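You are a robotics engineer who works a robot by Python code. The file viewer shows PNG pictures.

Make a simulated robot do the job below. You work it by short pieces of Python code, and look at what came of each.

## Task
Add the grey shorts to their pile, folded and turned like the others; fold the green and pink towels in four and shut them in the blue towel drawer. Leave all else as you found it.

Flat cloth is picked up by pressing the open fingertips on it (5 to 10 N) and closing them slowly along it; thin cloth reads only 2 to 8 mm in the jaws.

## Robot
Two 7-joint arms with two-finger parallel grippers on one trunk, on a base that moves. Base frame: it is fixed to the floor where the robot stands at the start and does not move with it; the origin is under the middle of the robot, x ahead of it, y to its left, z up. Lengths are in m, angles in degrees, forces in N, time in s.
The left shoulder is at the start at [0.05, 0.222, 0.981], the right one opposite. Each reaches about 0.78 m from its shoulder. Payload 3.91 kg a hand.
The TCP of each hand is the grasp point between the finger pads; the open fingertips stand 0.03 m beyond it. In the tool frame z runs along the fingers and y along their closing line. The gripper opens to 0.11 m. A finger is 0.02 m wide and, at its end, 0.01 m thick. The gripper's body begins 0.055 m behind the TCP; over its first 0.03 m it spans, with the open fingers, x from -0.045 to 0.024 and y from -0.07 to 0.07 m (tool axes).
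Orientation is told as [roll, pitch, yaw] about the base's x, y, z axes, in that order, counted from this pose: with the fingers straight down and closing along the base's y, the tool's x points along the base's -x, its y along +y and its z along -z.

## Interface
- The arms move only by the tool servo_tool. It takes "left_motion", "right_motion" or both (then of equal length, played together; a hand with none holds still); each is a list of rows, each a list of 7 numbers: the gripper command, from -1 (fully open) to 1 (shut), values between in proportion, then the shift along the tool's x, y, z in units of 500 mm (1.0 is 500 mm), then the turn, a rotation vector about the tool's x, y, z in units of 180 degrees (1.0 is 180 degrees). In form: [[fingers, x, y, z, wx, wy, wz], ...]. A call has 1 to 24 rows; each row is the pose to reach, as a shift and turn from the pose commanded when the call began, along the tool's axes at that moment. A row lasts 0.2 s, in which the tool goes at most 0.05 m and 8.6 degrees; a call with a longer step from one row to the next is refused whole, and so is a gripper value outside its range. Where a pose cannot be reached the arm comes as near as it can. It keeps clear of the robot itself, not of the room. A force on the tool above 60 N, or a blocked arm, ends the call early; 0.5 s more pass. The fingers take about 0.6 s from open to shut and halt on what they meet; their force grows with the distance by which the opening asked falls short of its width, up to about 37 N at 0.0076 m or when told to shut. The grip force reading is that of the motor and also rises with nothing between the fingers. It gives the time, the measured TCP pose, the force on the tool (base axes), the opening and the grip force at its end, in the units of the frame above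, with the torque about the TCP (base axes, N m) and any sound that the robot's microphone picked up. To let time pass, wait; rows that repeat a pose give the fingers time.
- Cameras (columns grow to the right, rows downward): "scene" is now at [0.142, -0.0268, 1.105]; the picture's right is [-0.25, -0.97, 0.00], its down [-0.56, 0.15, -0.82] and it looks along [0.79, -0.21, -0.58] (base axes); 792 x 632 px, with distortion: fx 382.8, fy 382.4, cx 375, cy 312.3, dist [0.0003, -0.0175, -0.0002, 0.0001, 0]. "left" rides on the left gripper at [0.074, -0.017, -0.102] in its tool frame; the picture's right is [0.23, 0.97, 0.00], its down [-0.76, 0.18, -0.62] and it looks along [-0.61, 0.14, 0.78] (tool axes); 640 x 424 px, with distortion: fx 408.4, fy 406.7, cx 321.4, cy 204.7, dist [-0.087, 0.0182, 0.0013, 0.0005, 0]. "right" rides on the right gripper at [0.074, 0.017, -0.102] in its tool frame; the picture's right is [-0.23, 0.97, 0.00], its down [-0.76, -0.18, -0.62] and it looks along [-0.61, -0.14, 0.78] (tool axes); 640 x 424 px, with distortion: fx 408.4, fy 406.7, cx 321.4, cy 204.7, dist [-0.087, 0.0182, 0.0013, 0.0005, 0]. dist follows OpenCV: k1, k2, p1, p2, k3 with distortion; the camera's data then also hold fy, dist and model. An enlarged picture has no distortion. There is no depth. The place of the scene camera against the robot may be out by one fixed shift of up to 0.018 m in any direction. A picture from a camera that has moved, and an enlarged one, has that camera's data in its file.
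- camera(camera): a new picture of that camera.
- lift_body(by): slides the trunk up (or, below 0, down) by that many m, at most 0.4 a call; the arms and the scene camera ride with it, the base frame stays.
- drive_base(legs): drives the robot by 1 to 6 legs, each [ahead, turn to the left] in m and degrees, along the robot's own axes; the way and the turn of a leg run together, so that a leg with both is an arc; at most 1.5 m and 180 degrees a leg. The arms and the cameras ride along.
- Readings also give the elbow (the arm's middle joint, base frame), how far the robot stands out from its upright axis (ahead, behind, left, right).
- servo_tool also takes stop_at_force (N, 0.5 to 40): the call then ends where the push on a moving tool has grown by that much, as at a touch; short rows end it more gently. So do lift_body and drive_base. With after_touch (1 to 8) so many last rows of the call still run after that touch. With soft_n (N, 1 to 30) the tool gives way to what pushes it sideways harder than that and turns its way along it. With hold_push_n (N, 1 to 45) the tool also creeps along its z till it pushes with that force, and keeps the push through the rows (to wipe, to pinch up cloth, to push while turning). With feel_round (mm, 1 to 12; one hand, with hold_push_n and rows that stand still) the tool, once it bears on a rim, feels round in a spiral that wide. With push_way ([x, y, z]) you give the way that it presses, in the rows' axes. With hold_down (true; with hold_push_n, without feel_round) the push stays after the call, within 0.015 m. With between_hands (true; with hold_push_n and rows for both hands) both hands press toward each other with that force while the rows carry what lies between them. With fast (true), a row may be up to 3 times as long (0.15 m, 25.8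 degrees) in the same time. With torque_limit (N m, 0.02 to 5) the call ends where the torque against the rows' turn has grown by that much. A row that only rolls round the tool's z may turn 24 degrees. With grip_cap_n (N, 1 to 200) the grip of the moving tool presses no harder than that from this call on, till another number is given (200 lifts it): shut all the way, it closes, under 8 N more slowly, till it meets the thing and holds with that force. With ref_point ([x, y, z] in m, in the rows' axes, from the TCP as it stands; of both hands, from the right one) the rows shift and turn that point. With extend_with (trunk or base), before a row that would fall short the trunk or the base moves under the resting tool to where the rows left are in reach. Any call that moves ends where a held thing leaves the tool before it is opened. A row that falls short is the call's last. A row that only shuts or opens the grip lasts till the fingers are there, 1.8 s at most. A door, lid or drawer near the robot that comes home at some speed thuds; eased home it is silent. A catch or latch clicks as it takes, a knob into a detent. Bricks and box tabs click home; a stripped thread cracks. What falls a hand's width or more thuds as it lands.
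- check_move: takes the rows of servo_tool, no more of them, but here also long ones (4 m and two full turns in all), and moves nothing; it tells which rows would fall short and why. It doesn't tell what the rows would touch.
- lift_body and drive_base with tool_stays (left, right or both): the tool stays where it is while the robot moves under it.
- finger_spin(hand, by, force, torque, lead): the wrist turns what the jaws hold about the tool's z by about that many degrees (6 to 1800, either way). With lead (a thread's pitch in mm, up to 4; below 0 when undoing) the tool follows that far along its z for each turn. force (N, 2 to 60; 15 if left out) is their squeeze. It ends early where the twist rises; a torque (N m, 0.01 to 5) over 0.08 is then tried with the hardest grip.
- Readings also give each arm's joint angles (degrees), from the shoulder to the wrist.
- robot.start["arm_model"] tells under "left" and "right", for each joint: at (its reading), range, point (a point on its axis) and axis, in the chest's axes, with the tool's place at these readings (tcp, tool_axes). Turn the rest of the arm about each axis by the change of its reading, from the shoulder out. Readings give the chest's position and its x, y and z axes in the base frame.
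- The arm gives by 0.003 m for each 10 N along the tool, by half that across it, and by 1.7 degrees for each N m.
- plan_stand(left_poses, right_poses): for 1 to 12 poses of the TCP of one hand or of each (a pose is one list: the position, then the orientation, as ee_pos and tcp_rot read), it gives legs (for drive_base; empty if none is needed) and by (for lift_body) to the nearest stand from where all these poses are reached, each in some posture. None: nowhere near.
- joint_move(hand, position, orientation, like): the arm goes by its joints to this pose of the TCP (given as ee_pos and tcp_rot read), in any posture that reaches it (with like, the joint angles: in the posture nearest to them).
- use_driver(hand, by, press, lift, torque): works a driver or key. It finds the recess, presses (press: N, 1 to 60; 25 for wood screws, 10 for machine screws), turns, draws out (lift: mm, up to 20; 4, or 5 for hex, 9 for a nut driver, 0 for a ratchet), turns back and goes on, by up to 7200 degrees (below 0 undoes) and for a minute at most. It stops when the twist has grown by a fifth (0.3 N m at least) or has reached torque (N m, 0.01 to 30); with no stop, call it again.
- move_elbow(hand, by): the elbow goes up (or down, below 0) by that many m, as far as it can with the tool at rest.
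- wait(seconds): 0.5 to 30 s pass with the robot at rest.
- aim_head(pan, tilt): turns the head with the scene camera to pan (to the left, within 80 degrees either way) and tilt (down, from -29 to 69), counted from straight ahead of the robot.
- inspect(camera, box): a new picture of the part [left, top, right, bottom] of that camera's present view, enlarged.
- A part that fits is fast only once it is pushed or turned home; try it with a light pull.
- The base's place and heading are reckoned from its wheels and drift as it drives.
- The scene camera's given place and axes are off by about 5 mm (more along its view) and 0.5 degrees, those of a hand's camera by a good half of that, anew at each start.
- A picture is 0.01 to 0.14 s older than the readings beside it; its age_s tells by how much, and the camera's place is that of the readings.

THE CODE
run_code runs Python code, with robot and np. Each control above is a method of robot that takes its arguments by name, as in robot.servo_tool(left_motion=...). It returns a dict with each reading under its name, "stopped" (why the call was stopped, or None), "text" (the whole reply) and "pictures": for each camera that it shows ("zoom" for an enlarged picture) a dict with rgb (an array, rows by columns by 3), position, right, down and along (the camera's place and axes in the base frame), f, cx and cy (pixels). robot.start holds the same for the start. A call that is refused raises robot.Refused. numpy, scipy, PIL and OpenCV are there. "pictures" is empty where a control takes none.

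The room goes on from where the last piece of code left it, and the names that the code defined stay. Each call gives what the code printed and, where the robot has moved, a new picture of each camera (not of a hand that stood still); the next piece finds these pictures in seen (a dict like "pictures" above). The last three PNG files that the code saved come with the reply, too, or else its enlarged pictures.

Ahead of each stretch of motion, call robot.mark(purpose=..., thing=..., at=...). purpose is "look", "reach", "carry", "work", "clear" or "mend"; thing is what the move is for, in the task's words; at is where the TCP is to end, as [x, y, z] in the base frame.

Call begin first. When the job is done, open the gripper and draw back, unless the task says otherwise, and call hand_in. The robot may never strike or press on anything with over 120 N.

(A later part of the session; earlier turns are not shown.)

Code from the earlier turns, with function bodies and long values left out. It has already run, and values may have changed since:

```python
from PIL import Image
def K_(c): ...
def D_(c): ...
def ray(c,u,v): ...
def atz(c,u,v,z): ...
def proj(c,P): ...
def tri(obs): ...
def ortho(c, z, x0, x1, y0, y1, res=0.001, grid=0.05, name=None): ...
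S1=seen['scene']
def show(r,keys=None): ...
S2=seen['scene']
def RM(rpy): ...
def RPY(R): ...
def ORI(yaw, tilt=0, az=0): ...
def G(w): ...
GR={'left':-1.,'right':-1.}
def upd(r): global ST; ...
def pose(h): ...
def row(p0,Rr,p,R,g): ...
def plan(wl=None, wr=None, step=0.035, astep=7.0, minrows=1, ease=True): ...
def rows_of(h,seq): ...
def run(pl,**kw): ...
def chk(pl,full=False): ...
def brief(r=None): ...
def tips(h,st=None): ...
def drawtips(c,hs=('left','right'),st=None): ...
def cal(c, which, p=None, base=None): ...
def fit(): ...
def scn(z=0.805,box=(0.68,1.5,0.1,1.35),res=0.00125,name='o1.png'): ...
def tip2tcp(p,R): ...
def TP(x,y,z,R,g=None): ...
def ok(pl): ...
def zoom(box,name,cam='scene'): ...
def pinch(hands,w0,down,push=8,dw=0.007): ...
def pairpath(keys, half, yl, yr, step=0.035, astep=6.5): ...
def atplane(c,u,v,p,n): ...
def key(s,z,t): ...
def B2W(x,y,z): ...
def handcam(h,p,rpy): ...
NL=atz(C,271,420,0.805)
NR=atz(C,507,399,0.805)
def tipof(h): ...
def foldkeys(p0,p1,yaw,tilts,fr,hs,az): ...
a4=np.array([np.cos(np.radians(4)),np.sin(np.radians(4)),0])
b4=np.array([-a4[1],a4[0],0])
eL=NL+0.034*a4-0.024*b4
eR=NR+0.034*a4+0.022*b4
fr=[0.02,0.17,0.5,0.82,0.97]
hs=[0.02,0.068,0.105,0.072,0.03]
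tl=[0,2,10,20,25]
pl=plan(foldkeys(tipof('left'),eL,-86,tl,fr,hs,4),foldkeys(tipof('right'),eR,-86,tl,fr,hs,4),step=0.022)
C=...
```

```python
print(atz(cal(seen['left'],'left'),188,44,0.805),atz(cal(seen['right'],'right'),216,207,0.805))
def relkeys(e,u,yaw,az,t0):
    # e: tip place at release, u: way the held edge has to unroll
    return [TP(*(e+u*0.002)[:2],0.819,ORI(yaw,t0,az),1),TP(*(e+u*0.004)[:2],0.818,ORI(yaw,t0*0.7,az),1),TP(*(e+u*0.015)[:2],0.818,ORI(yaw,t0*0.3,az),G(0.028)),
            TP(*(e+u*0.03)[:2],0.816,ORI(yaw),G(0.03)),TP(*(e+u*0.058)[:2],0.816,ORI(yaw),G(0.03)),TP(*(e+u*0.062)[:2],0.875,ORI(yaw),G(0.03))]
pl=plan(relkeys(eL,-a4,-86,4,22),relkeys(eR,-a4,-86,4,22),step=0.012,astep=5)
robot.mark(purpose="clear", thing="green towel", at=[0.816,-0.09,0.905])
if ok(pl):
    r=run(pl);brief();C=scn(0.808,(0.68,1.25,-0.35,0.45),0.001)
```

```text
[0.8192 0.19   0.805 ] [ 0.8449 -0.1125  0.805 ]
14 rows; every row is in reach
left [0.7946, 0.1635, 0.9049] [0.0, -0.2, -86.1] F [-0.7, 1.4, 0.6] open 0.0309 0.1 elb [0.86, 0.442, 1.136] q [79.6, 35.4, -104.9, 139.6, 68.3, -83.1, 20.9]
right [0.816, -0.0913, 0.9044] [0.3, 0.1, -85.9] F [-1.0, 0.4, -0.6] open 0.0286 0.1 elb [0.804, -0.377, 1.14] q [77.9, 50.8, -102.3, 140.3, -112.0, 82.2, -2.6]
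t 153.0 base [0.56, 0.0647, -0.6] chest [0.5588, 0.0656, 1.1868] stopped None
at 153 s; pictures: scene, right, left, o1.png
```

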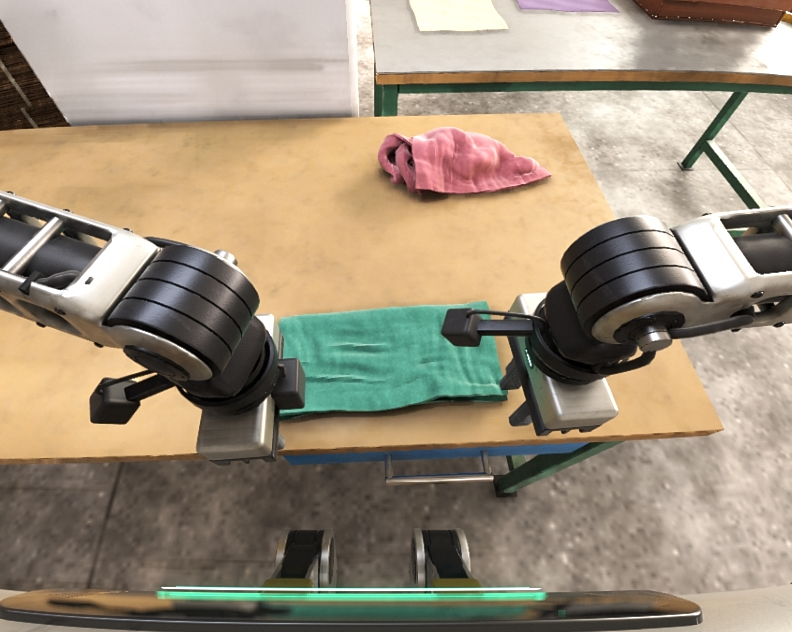

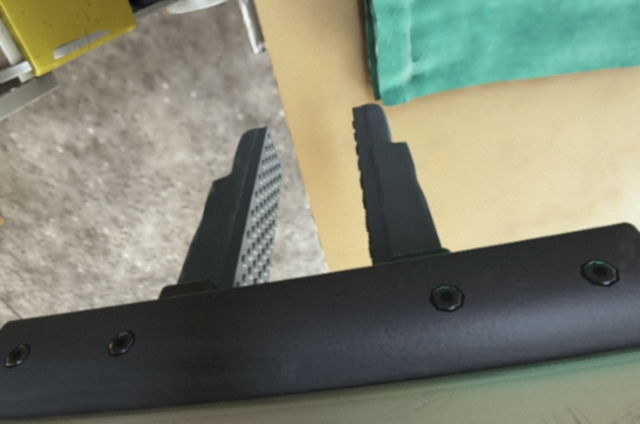

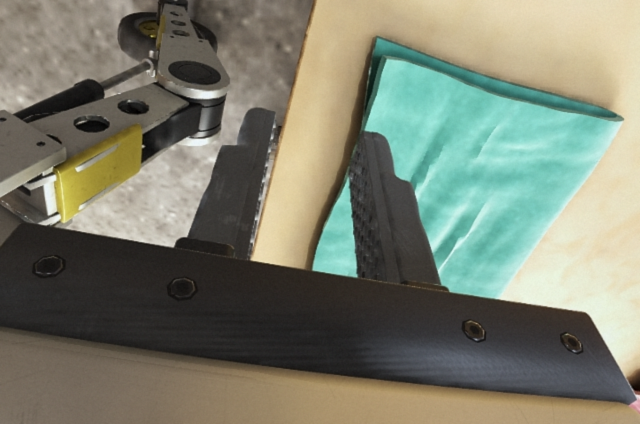

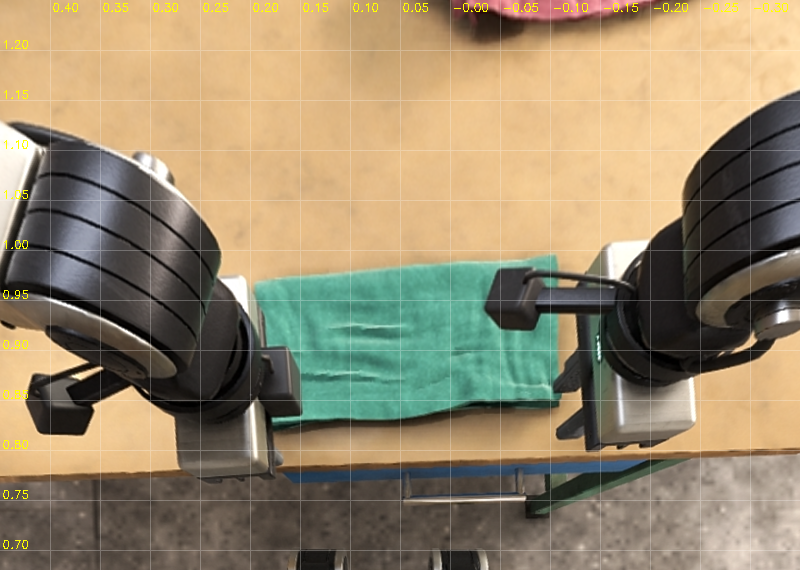

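```python
ZP3=zoom([365,110,560,215],'z1.png');C6=C
robot.mark(purpose="reach", thing="pink towel (two corners of its top edge)", at=[1.22,-0.25,0.90])
pl=plan([TP(0.95,0.10,0.915,ORI(-50,12),G(0.04)),TP(1.125,-0.03,0.895,ORI(0,32),G(0.04))],
        [TP(0.98,-0.18,0.915,ORI(-125,12),G(0.04)),TP(1.19,-0.255,0.885,ORI(-180,32),G(0.04))],step=0.04)
if ok(pl):
    r=run(pl)
    r=upd(robot.drive_base(legs=[[0.04,0]]));brief()
```

```text
16 rows; every row is in reach
left [1.149, -0.0312, 0.9193] [0.3, -31.8, -0.3] F [-0.2, 1.5, -0.7] open 0.0399 0.2 elb [0.935, 0.231, 1.12] q [76.9, -6.6, -92.8, 62.6, 47.8, -74.0, 76.8]
right [1.2139, -0.2551, 0.91] [-0.2, 31.8, 179.9] F [1.2, -0.5, 1.6] open 0.0406 0.1 elb [0.853, -0.366, 1.132] q [74.9, 47.8, -88.0, 74.5, -115.1, 50.8, 34.8]
t 157.8 base [0.6019, 0.0623, -0.5] chest [0.5992, 0.0653, 1.1875] stopped None
at 158 s; pictures: scene, right, left, z1.png
```

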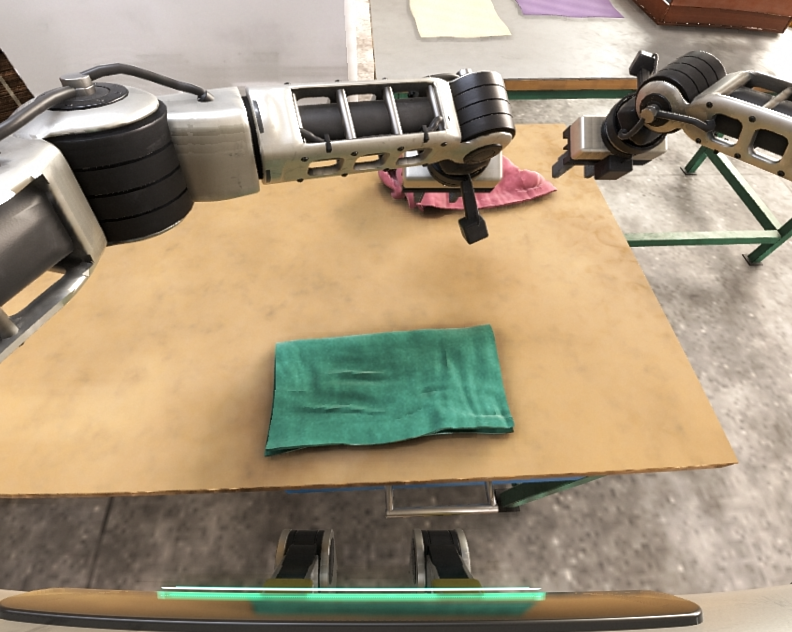

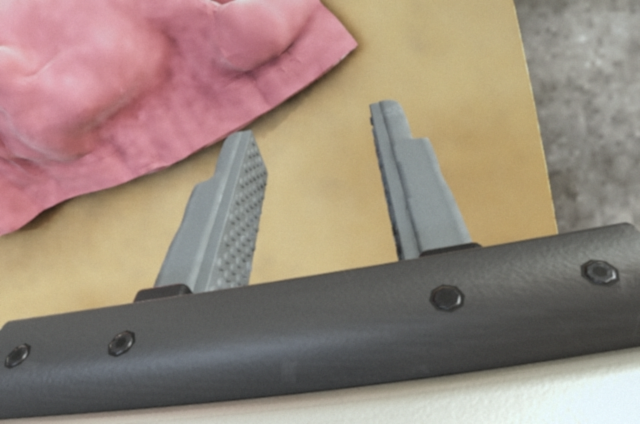

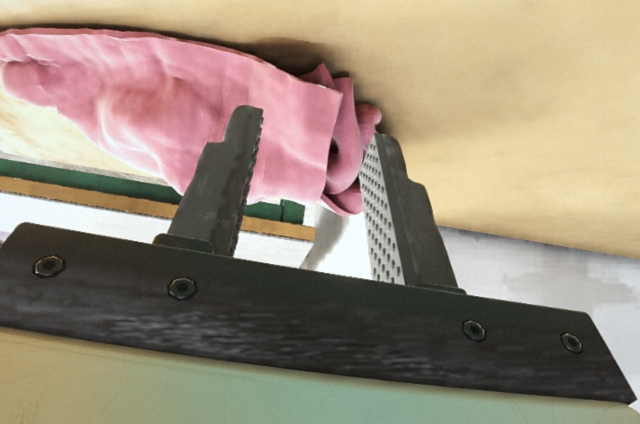

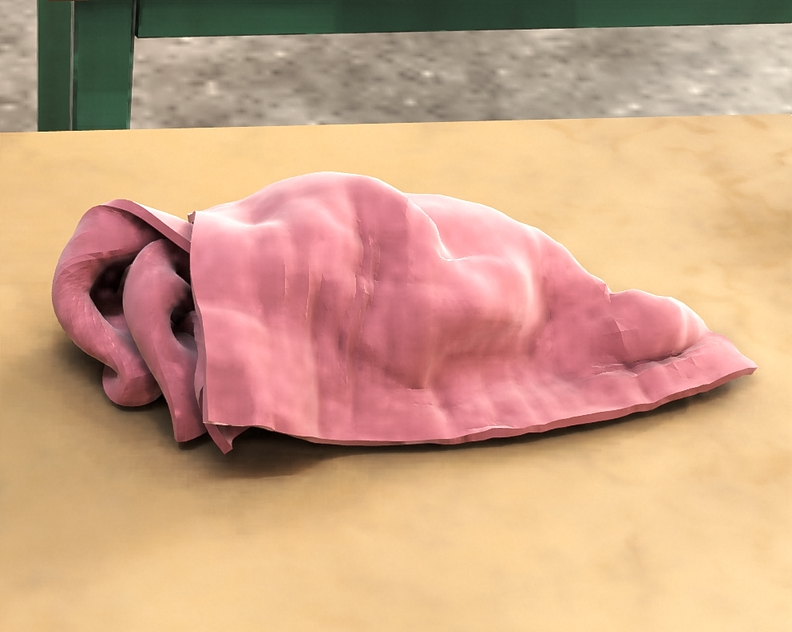

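```python
ZL=zoom([220,20,400,140],'z1.png','left')
Lc=cal(robot.camera(camera='left')['pictures']['left'],'left');Rc=cal(robot.camera(camera='right')['pictures']['right'],'right');C=cal(robot.camera(camera='scene')['pictures']['scene'],'scene')
print('right corner',tri([(ZP3,757,367),(Rc,357,44)]),atz(Rc,357,44,0.806))
print('left corner',tri([(ZP3,208,422),(Lc,342,92)]))
print('under corner',tri([(ZP3,226,453),(Lc,324,63)]))
print('left edge far',tri([(ZP3,195,212),(Lc,322,200)]))
ortho(Rc,0.806,1.15,1.45,-0.38,-0.05,res=0.0005,grid=0.05,name='o2.png');
```

```text
right corner (array([ 1.2801, -0.2769,  0.8068]), [0.001168464222135197, 0.0011684642221349208]) [ 1.2796 -0.2779  0.806 ]
left corner (array([ 1.2137, -0.0145,  0.8326]), [0.0001731157815401387, 0.00017311578154044816])
under corner (array([ 1.2236, -0.0254,  0.8075]), [3.476809853631003e-05, 3.4768098536426844e-05])
left edge far (array([ 1.3049, -0.0079,  0.866 ]), [0.0052809014819726165, 0.005280901481972565])
at 158 s; pictures: z1.png, o2.png
```

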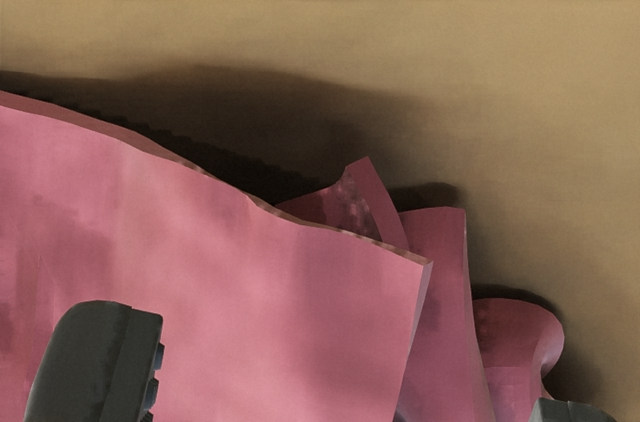

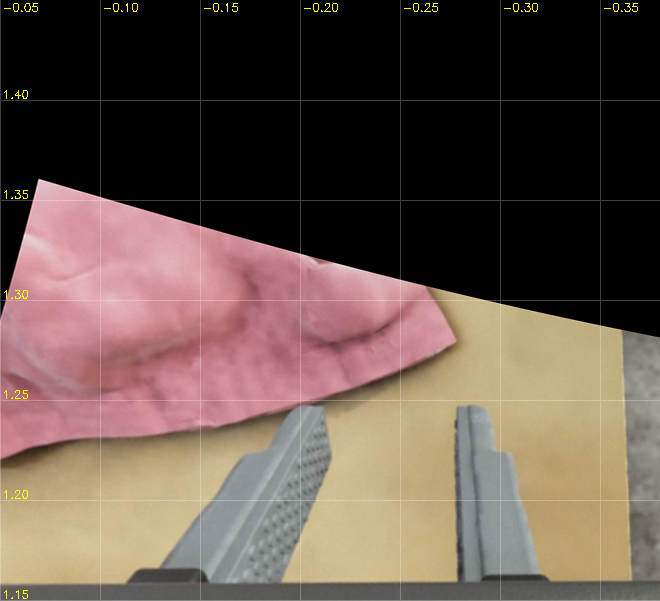

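```python
def match(c1,uv,c2,poly):
    poly=np.array(poly,float);t=np.linspace(0,len(poly)-1,400)
    pts=np.stack([np.interp(t,np.arange(len(poly)),poly[:,i]) for i in(0,1)],1)
    res=[tri([(c1,*uv),(c2,*p)]) for p in pts];e=np.array([q[1][0] for q in res]);i=e.argmin();return res[i][0],e[i]
edge=[(208,422),(250,425),(280,431),(320,438),(380,440),(450,439),(540,425)]
for uv in[(428,266),(350,238),(280,216),(245,198),(190,170),(130,145),(0,105)]:
    print(uv,match(ZL,uv,ZP3,edge))
for uv in[(367,157),(345,170),(280,203)]: print('under',atz(ZL,*uv,0.8075),atz(ZL,*uv,0.815))
```

```text
(428, 266) (array([ 1.1968, -0.0175,  0.8464]), np.float64(4.767377511092359e-06))
(350, 238) (array([ 1.2065, -0.0284,  0.8374]), np.float64(2.2883431270649145e-06))
(280, 216) (array([ 1.1812, -0.0403,  0.855 ]), np.float64(7.146692684950775e-06))
(245, 198) (array([ 1.1925, -0.0451,  0.845 ]), np.float64(1.0083968174134635e-05))
(190, 170) (array([ 1.2122, -0.0542,  0.8272]), np.float64(7.286275286065433e-06))
(130, 145) (array([ 1.2121, -0.0639,  0.8252]), np.float64(2.972814049001414e-05))
(0, 105) (array([ 1.2327, -0.0887,  0.8068]), np.float64(6.634450476019268e-05))
under [ 1.224  -0.0257  0.8075] [ 1.2149 -0.0266  0.815 ]
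under [ 1.2285 -0.0287  0.8075] [ 1.2192 -0.0295  0.815 ]
under [ 1.2414 -0.0385  0.8075] [ 1.2315 -0.0388  0.815 ]
at 158 s; pictures: none, as the robot has not moved
```

```python
ZR=zoom([0,130,180,250],'z1.png','right')
redge=[(0,236),(22,229),(45,210),(75,199),(130,182),(165,169)]
for uv in[(208,422),(230,424),(250,425),(280,431),(320,438),(380,440)]:
    print(uv,match(ZP3,uv,Rc,redge))
Zold=Image.open('005_zoom.png') if __import__('os').path.exists('005_zoom.png') else None
print(Zold)
# the early low views, tied to the present frame by the right corner
for c,a,b in[(S1,(761,297),(627,276)),(S2,(727,374),(609,344))]:
    print(atz(cal(c,'scene'),*a,0.8068))
```

```text
(208, 422) (array([ 1.2221, -0.0226,  0.8141]), np.float64(0.01080346963034581))
(230, 424) (array([ 1.2206, -0.0301,  0.8175]), np.float64(0.007762768386791698))
(250, 425) (array([ 1.2192, -0.037 ,  0.8209]), np.float64(0.005167387746202746))
(280, 431) (array([ 1.2167, -0.0469,  0.8247]), np.float64(0.0005238533908611833))
(320, 438) (array([ 1.2209, -0.0654,  0.8178]), np.float64(1.5129083844002478e-05))
(380, 440) (array([ 1.2291, -0.0942,  0.8096]), np.float64(1.4698588978381102e-05))
None
[ 1.2397 -0.3086  0.8068]
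[ 1.2312 -0.305   0.8068]
at 158 s; pictures: z1.png
```

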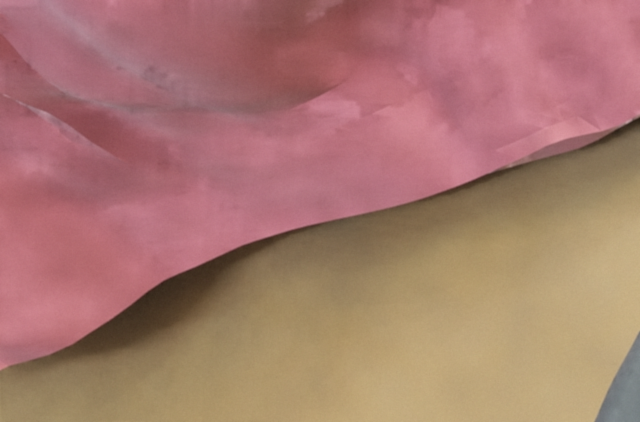

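```python
robot.mark(purpose="reach", thing="pink towel (two corners of its top edge)", at=[1.2,-0.043,0.84])
RL=ORI(-90,57,0);RR=ORI(-168,35,12)
pl=plan([TP(1.175,-0.04,0.87,ORI(-55,45,0),G(0.03)),TP(1.185,-0.043,0.835,ORI(-86,55,0),G(0.028)),TP(1.203,-0.043,0.8245,RL,G(0.028))],
        [TP(1.265,-0.257,0.865,ORI(-173,34,7),G(0.04)),TP(1.283,-0.258,0.84,RR,G(0.04)),TP(1.286,-0.258,0.826,RR,G(0.04))],step=0.02)
if ok(pl):
    r=run(pl);brief();ZL=zoom([200,40,440,200],'z1.png','left')
```

```text
15 rows; every row is in reach
left [1.1778, -0.0433, 0.8404] [57.0, -0.1, -89.9] F [1.5, 1.2, 0.7] open 0.0299 0.0 elb [0.911, 0.186, 1.081] q [69.9, -16.0, -117.1, 48.1, 22.3, -58.8, 15.8]
right [1.2691, -0.2614, 0.8502] [-0.1, 35.0, -167.9] F [1.4, -1.2, 3.4] open 0.0406 0.1 elb [0.888, -0.306, 1.091] q [67.8, 33.4, -82.0, 42.3, -95.9, 38.5, -5.5]
t 161.3 base [0.6021, 0.0623, -0.5] chest [0.599, 0.0654, 1.1867] stopped None
at 161 s; pictures: scene, right, left, z1.png
```

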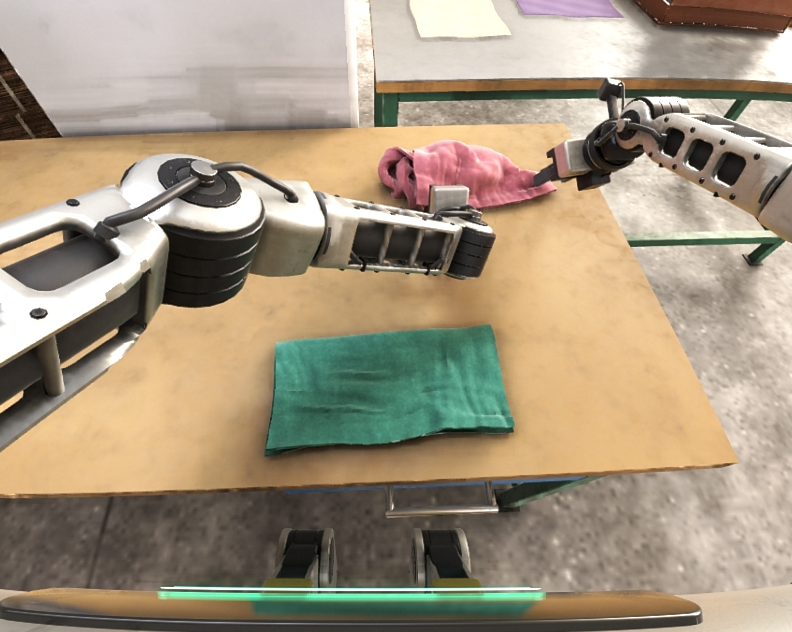

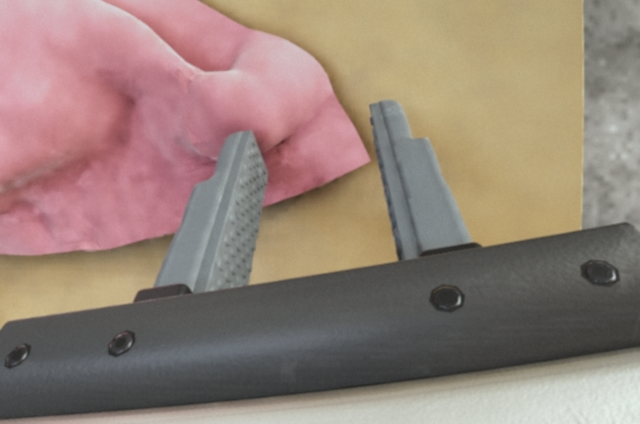

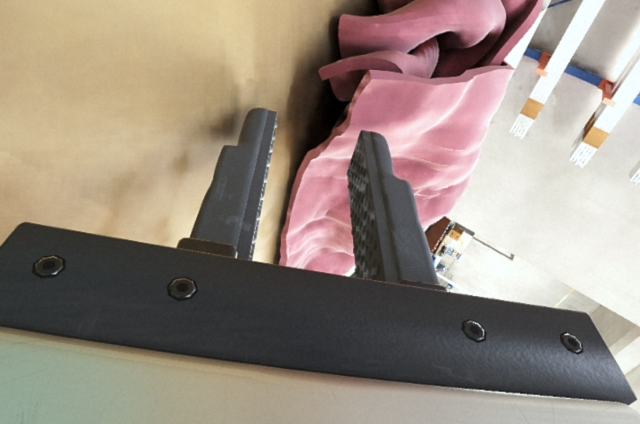

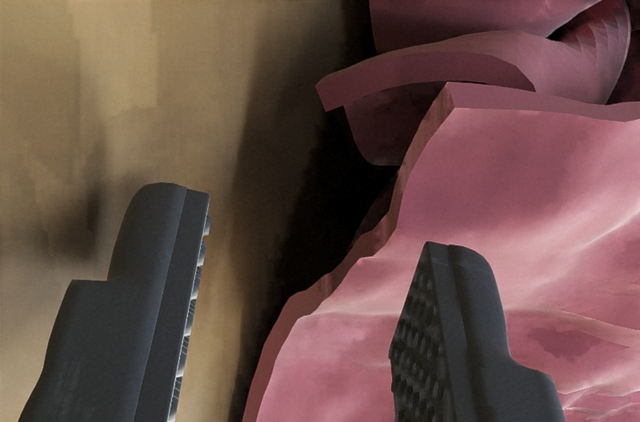

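```python
print('corner',tri([(ZP3,208,421),(ZL,453,106)]),'under',tri([(ZP3,226,453),(ZL,318,86)]))
ledge=[(453,106),(420,150),(400,200),(385,245),(345,280),(300,315),(265,385)]
for uv in[(230,423),(250,424),(280,430),(320,437)]: print(uv,match(ZP3,uv,ZL,ledge))
for uv in[(365,160),(398,165)]: print('under piece',atz(ZL,*uv,0.803),atz(ZL,*uv,0.81))
print(tipof('left'),tipof('right'))
Rc=cal(seen['right'],'right');ortho(Rc,0.806,1.2,1.36,-0.32,-0.16,res=0.00025,grid=0.02,name='o2.png');
```

```text
corner (array([ 1.2104, -0.0145,  0.8356]), [0.0005369027682397738, 0.0005369027682394966]) under (array([ 1.2217, -0.0251,  0.8091]), [4.9284497318312334e-06, 4.928449731775035e-06])
(230, 423) (array([ 1.2153, -0.0243,  0.8308]), np.float64(2.5747539776083845e-05))
(250, 424) (array([ 1.2158, -0.033 ,  0.8299]), np.float64(4.567759004780325e-06))
(280, 430) (array([ 1.2158, -0.0463,  0.8266]), np.float64(7.329200467550325e-06))
(320, 437) (array([ 1.2263, -0.0665,  0.8138]), np.float64(3.4154205446176746e-05))
under piece [ 1.2585 -0.0495  0.803 ] [ 1.2433 -0.0425  0.81  ]
under piece [ 1.2749 -0.0548  0.803 ] [ 1.2583 -0.0473  0.81  ]
[ 1.203  -0.0433  0.8241] [ 1.2859 -0.2577  0.8256]
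at 161 s; pictures: o2.png
```

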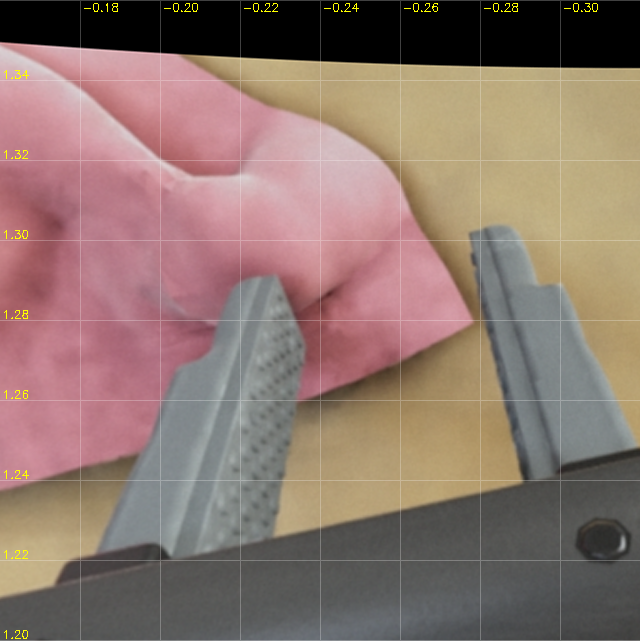

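```python
robot.mark(purpose="reach", thing="pink towel (two corners of its top edge)", at=[1.207,-0.043,0.84])
pl=plan([TP(1.232,-0.043,0.8245,RL,G(0.03))],[TP(1.285,-0.259,0.816,RR,G(0.04))],step=0.008)
r=run(pl)
r=upd(robot.servo_tool(left_motion=[[G(0.016),0,0,0,0,0,0],[1,0,0,0,0,0,0],[1,0,0,0,0,0,0]]));GR['left']=1.
print('left',r['left_opening'],r['left_finger_force'],r['left_wrist_force'])
def pinch_t(h,w0,down,push=7,dw=0.006):
    p,R=pose(h);d=R.T@np.array([0,0,-1.]);g=G(w0)
    rows=[[g,*(d*x/0.5),0,0,0] for x in (down*0.6,down,down,down,down)]
    r=upd(robot.servo_tool(**{h+'_motion':rows},hold_push_n=push,push_way=list(d)));print('pressed',tipof(h),r[h+'_wrist_force'])
    ws=list(np.linspace(w0,0.016,max(2,int(round((w0-0.016)/dw))+1))[1:])+[0,0]
    r=upd(robot.servo_tool(**{h+'_motion':[[G(w),0,0,0,0,0,0] for w in ws]},hold_push_n=push,push_way=list(d)));GR[h]=1.
    brief();return r
r=pinch_t('right',0.04,0.005)
```

```text
left 0.0024 36.7 [1.3, 1.0, 1.1]
pressed [ 1.2854 -0.2591  0.8088] [0.2, 0.0, 4.7]
left [1.2063, -0.043, 0.842] [56.9, -0.2, -90.0] F [1.7, -0.4, 1.7] open 0.0024 36.8 elb [0.901, 0.169, 1.076] q [68.0, -19.6, -115.8, 35.5, 24.2, -51.2, 10.1]
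right [1.2685, -0.2614, 0.8326] [-0.1, 35.3, -168.1] F [-0.9, 0.6, 7.1] open 0.0054 4.8 elb [0.889, -0.297, 1.082] q [65.9, 31.5, -81.2, 38.7, -94.7, 36.5, -8.2]
t 172.3 base [0.6021, 0.0623, -0.5] chest [0.5984, 0.0655, 1.1867] stopped None
at 172 s; pictures: scene, right, left
```

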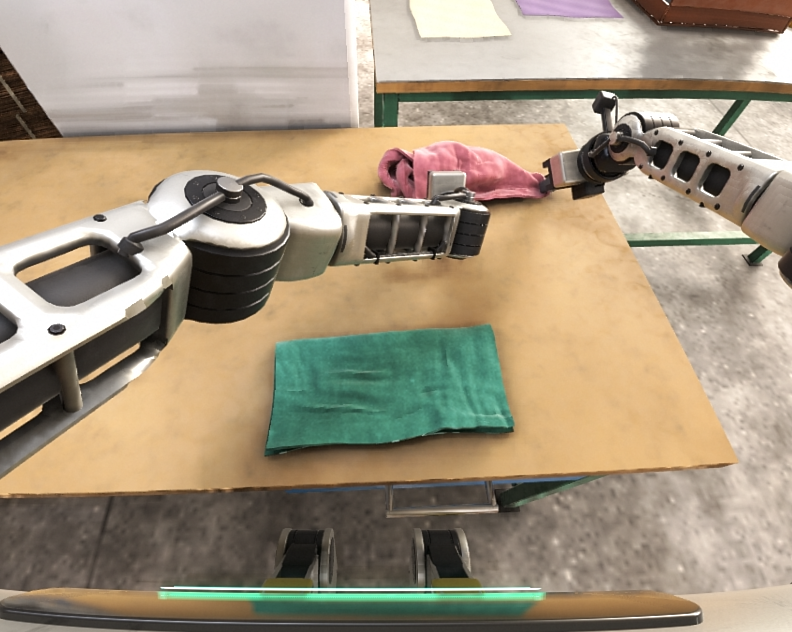

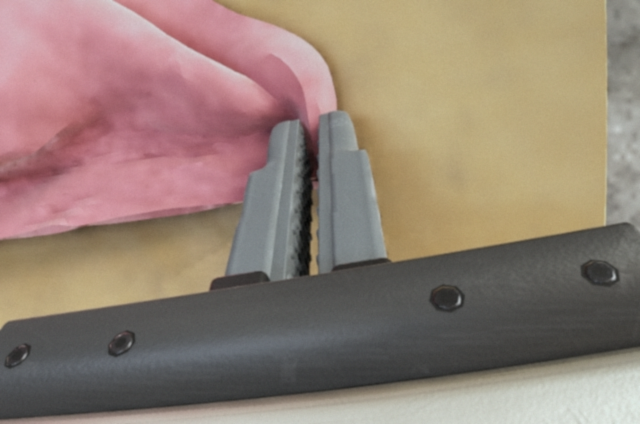

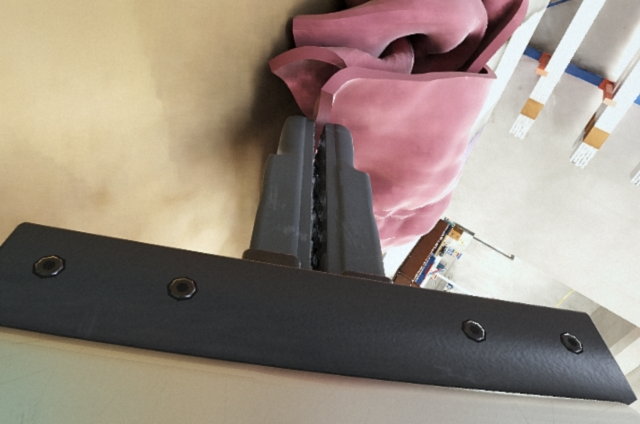

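```python
robot.mark(purpose="work", thing="shake out the pink towel by its top edge", at=[1.12,-0.15,1.18])
pl=plan([TP(1.225,-0.04,0.88,ORI(-90,55,0),1),TP(1.18,0.0,1.02,ORI(-89,45,0),1),TP(1.12,0.07,1.15,ORI(-88,32,2),1)],
        [TP(1.272,-0.259,0.87,ORI(-169,35,11),1),TP(1.205,-0.224,1.02,ORI(-174,27,6),1),TP(1.128,-0.156,1.15,ORI(-178,15,2),1)],step=0.025)
if ok(pl):
    r=run(pl);brief()
```

```text
17 rows; every row is in reach
left [1.1036, 0.0678, 1.1754] [32.1, 0.0, -88.2] F [0.9, -2.3, -0.7] open 0.0022 37.2 elb [0.93, 0.338, 1.28] q [107.8, 14.0, -83.8, 90.1, 75.8, -93.7, -13.2]
right [1.1218, -0.1557, 1.1769] [0.0, 14.8, -178.0] F [0.4, 1.3, 0.3] open 0.0056 4.7 elb [0.875, -0.339, 1.255] q [105.4, 40.9, -79.9, 84.9, -90.1, 100.0, 41.8]
t 176.1 base [0.6021, 0.0623, -0.5] chest [0.5991, 0.0652, 1.1883] stopped None
at 176 s; pictures: scene, right, left
```

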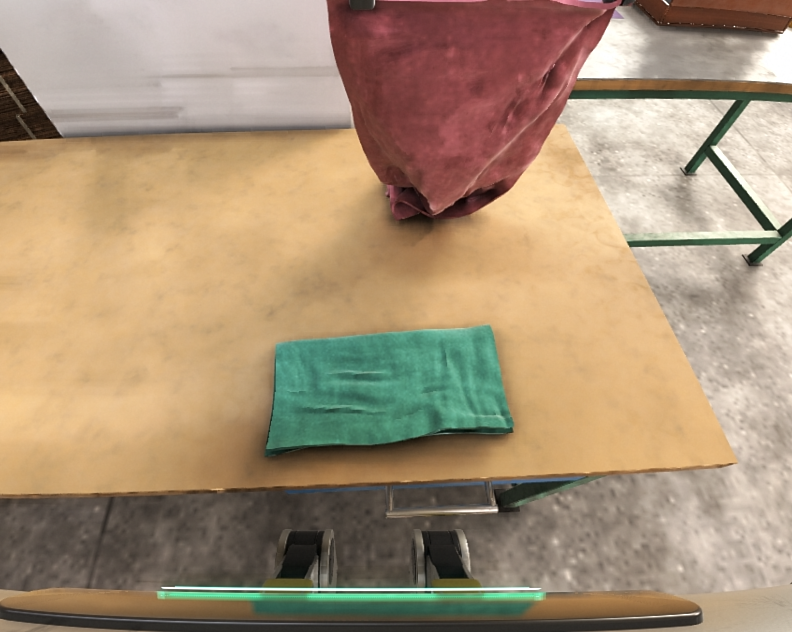

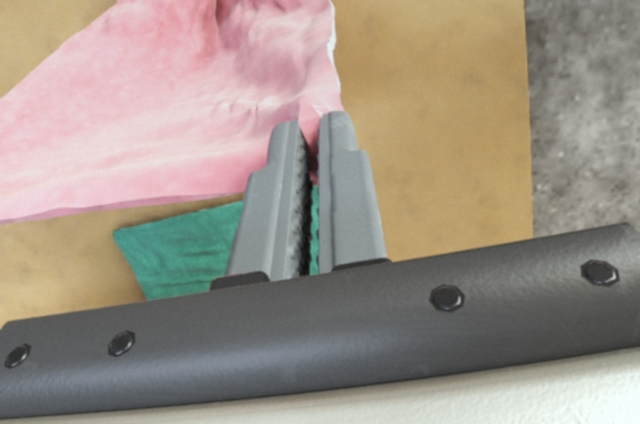

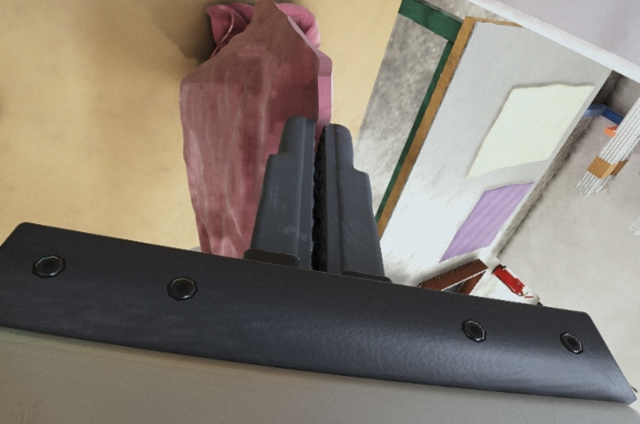

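```python
robot.mark(purpose="work", thing="shake out the pink towel by its top edge", at=[1.10,-0.1,1.36])
pl=plan([TP(1.11,0.12,1.34,ORI(-88,40,2),1)],
        [TP(1.118,-0.106,1.34,ORI(-178,25,2),1)],step=0.025)
if ok(pl):
    r=run(pl);brief()
    r=upd(robot.wait(seconds=1.0))
    C=scn();Z1=zoom([250,0,620,260],'z1.png')
```

```text
9 rows; every row is in reach
left [1.0907, 0.1186, 1.3635] [39.7, 0.0, -88.2] F [1.1, -2.6, -1.5] open 0.0022 36.9 elb [0.885, 0.348, 1.362] q [125.7, 15.8, -75.3, 76.5, 82.2, -103.4, -29.0]
right [1.1056, -0.106, 1.3662] [-0.2, 24.8, -178.1] F [0.2, 3.6, 0.6] open 0.0056 4.6 elb [0.855, -0.27, 1.37] q [130.9, 25.7, -86.2, 63.8, -80.5, 105.2, 37.9]
t 178.5 base [0.6021, 0.0623, -0.5] chest [0.5991, 0.0653, 1.1876] stopped None
at 180 s; pictures: scene, right, left, o1.png, z1.png
```

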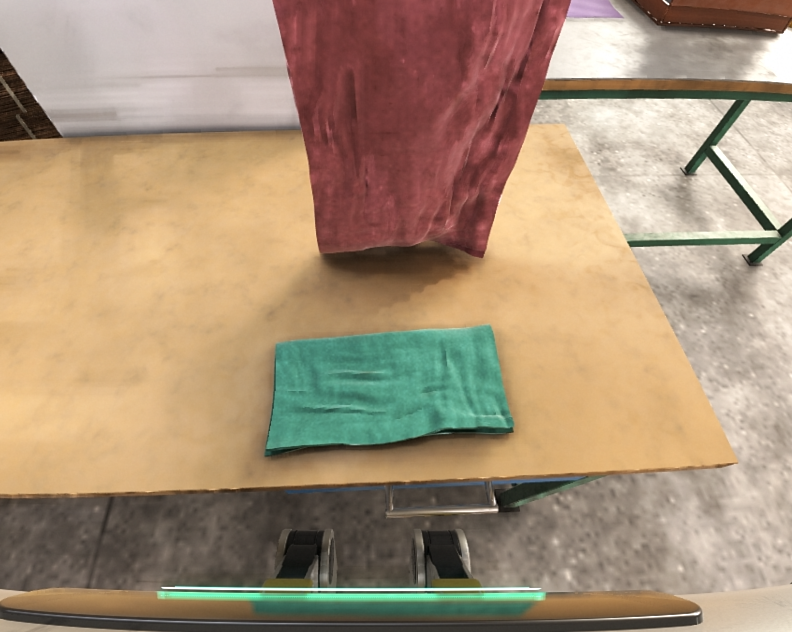

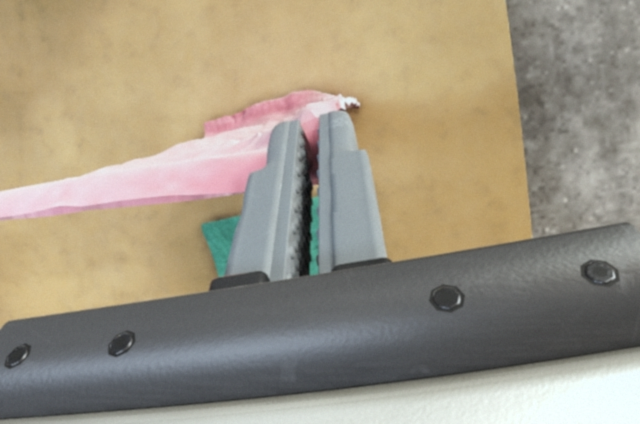

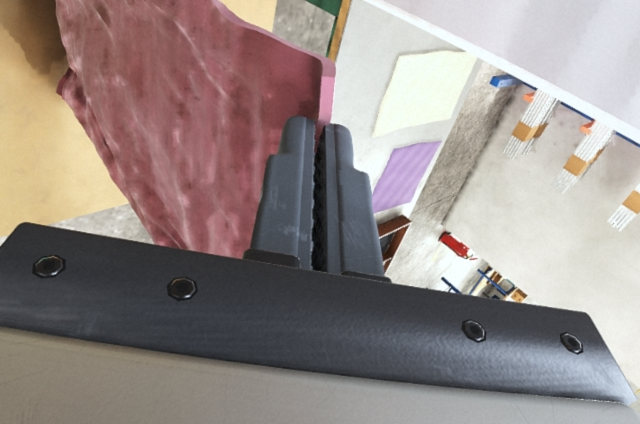

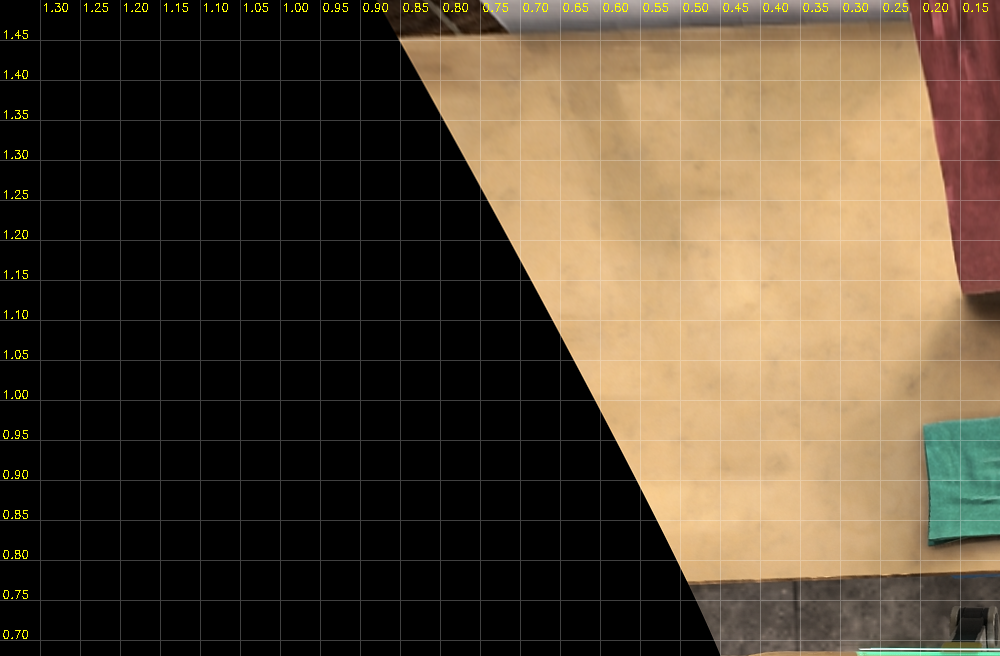

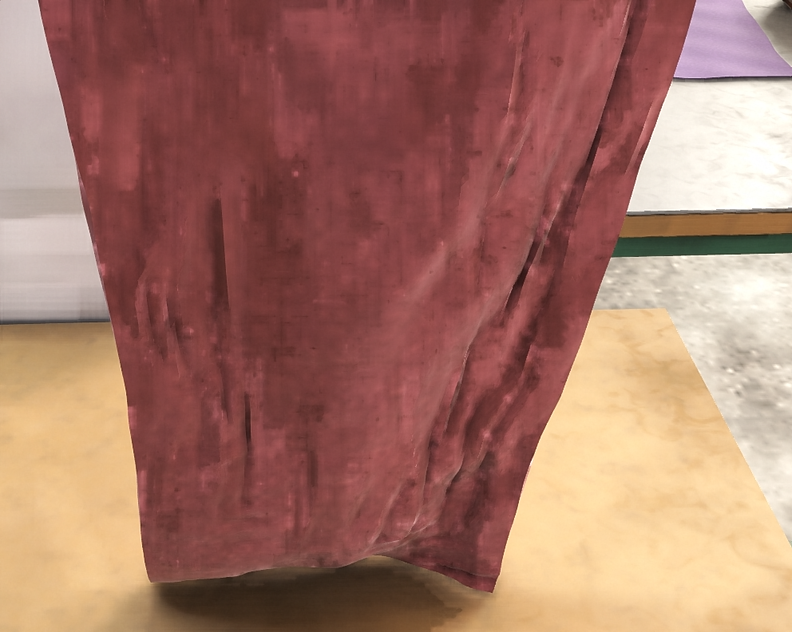

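```python
Rc=cal(robot.camera(camera='right')['pictures']['right'],'right');Lc=cal(robot.camera(camera='left')['pictures']['left'],'left')
C=cal(robot.camera(camera='scene')['pictures']['scene'],'scene')
Z1=zoom([290,190,510,290],'z1.png');Z2=zoom([180,60,400,200],'z2.png','right');Z3=zoom([0,0,220,145],'z3.png','left')
print(tri([(C,321,253),(Rc,204,135)]),tri([(C,483,258),(Lc,57,92)]))
print(atplane(C,321,253,[1.12,0,0],[1,0,0]),atplane(C,483,258,[1.12,0,0],[1,0,0]))
```

```text
(array([1.1202, 0.1431, 0.8204]), [0.0009452109462173196, 0.0009452109462171573]) (array([ 1.1235, -0.1169,  0.8018]), [0.00021257624225250627, 0.00021257624225261136])
[1.12   0.1422 0.82  ] [ 1.12   -0.1156  0.806 ]
at 180 s; pictures: z1.png, z2.png, z3.png
```

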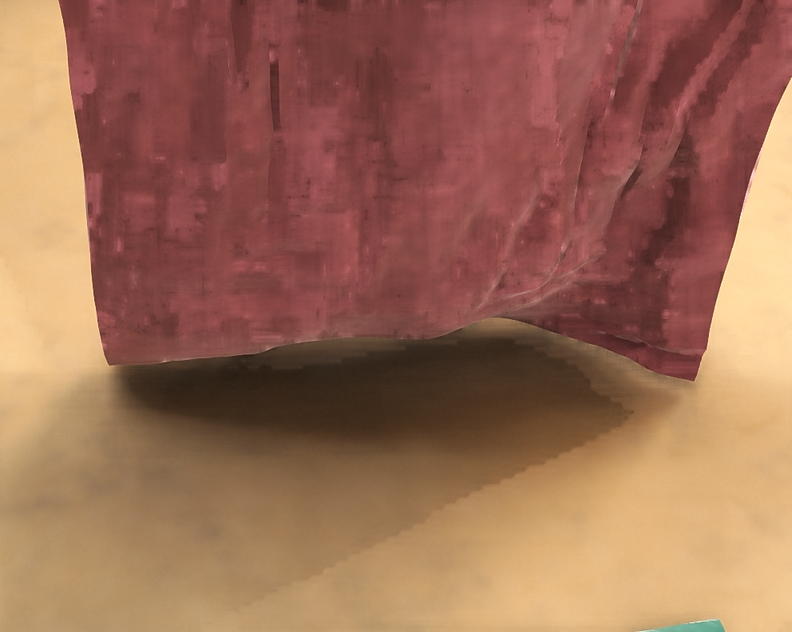

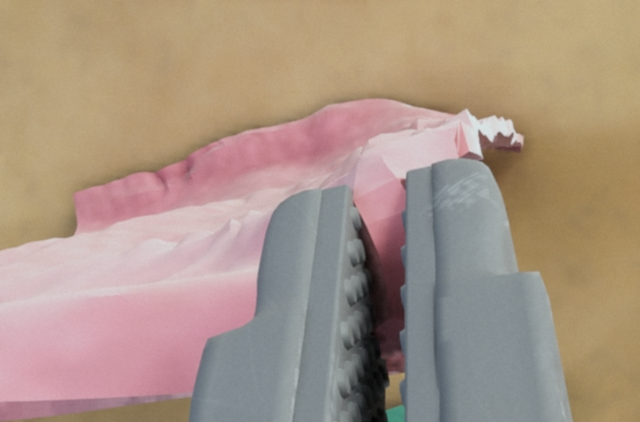

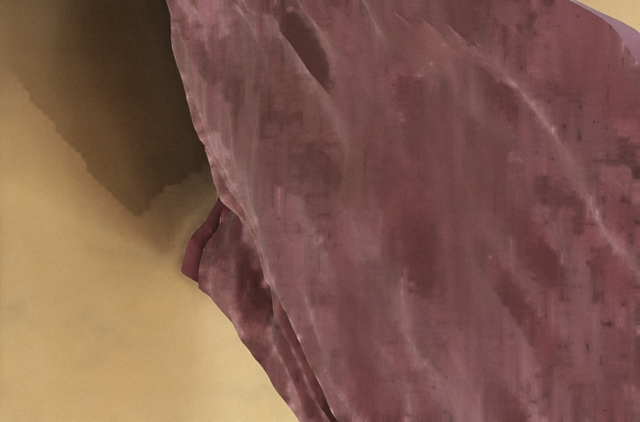

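```python
robot.mark(purpose="carry", thing="pink towel to the free part of the bench", at=[1.0,0.26,1.42])
pl=plan([TP(1.105,0.177,1.39,ORI(-90,42,0),1)],
        [TP(1.105,-0.047,1.397,ORI(-180,25,0),1)],step=0.02)
if ok(pl):
    r=run(pl)
    r=upd(robot.drive_base(legs=[[-0.19,0],[0,80],[0.275,0],[0.065,-78]]));brief()
    C=scn(0.805,(0.68,1.3,-0.2,0.8),0.001)
```

```text
6 rows; every row is in reach
left [0.9863, 0.5006, 1.412] [42.1, 0.2, -87.8] F [2.3, -1.1, -0.6] open 0.0019 36.6 elb [0.761, 0.697, 1.371] q [129.1, 22.1, -72.3, 74.6, 82.4, -105.6, -38.7]
right [1.0016, 0.2777, 1.4244] [0.2, 25.1, -177.8] F [0.8, 0.8, 1.5] open 0.0034 37.3 elb [0.759, 0.127, 1.409] q [138.1, 9.7, -89.5, 43.6, -76.9, 109.3, 35.6]
t 192.3 base [0.5046, 0.3705, 1.6] chest [0.5044, 0.3728, 1.1879] stopped None
at 192 s; pictures: scene, right, left, o1.png
```

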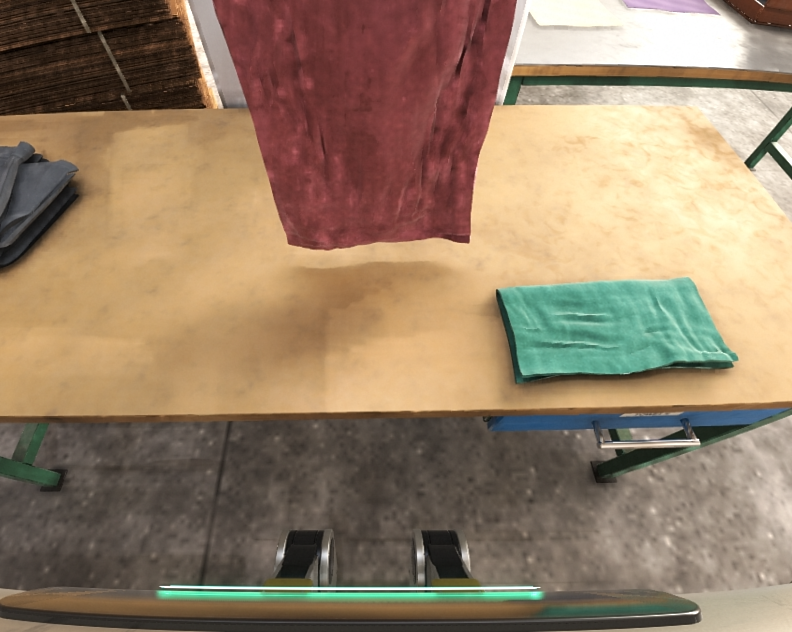

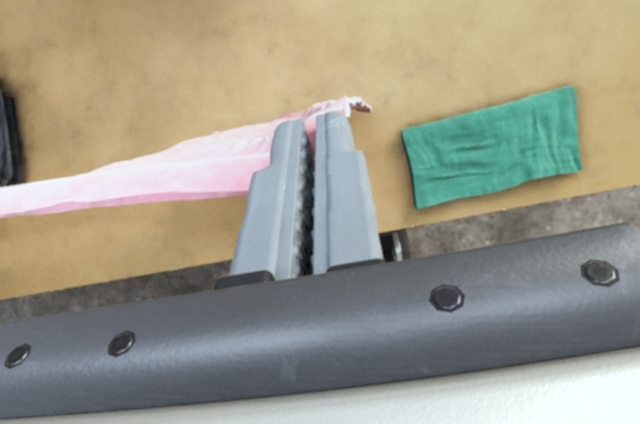

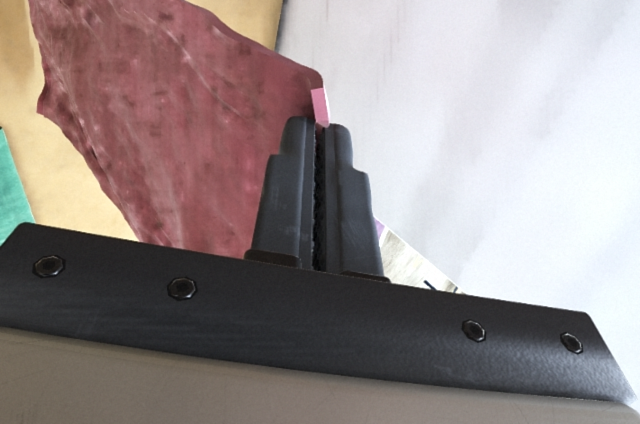

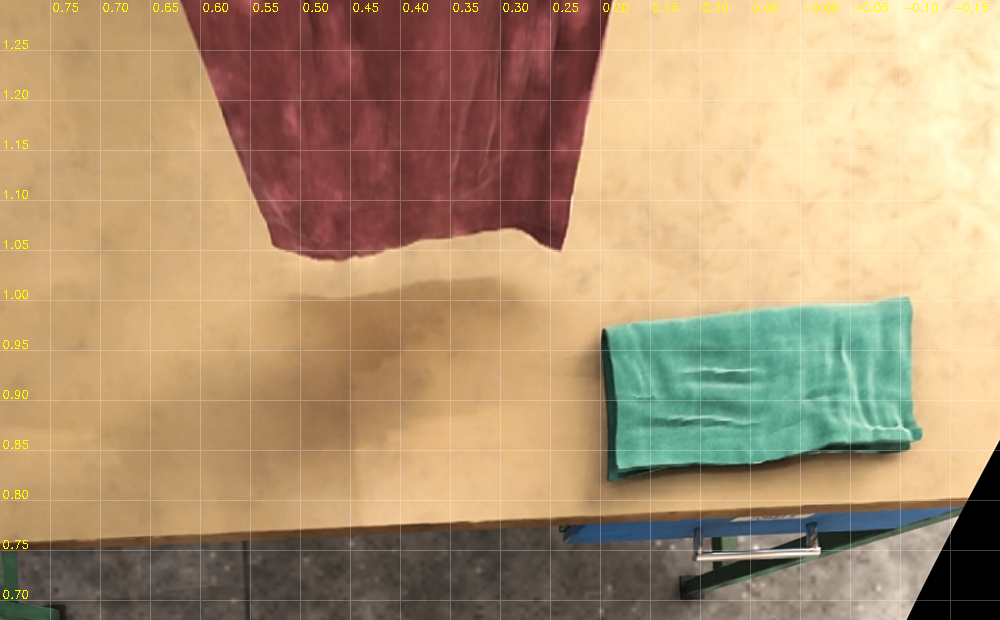

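```python
th=2.7;at=np.array([np.cos(np.radians(th)),np.sin(np.radians(th))]);bt=np.array([-at[1],at[0]])
def pk(x,z,tl,tr,half=0.1122,dz=0.006,yc=0.392):
    c=np.array([1.0,yc])+at*(x-1.0)
    return TP(*(c+bt*half),z,ORI(th-90,tl,th),1),TP(*(c-bt*half),z+dz,ORI(th-180,tr,th),1)
def pplan(keys,**kw):
    K=[pk(*k) for k in keys];return plan([k[0] for k in K],[k[1] for k in K],**kw)
pl=pplan([(1.09,1.375,46,36),(1.135,1.345,48,40),(1.09,1.312,44,34),(0.99,1.235,32,20),(0.89,1.145,18,6)],step=0.024)
robot.mark(purpose="work", thing="lay out the pink towel's lower half", at=[0.89,0.275,1.18])
if ok(pl):
    r=run(pl);brief();C=scn(0.805,(0.68,1.3,0.0,0.8),0.001)
```

```text
20 rows; every row is in reach
left [0.8755, 0.4984, 1.1731] [18.1, -0.1, -87.5] F [-0.2, -0.6, 0.4] open 0.0019 36.5 elb [0.771, 0.772, 1.28] q [111.2, 38.3, -77.9, 119.2, 99.0, -101.2, -7.1]
right [0.892, 0.2748, 1.1804] [-0.1, 6.0, -177.2] F [-0.1, 2.3, 0.4] open 0.0034 36.9 elb [0.781, 0.004, 1.323] q [122.3, 35.0, -92.8, 107.0, -65.7, 95.3, 71.3]
t 197.0 base [0.5046, 0.3705, 1.6] chest [0.5045, 0.3729, 1.1875] stopped None
at 197 s; pictures: scene, right, left, o1.png
```

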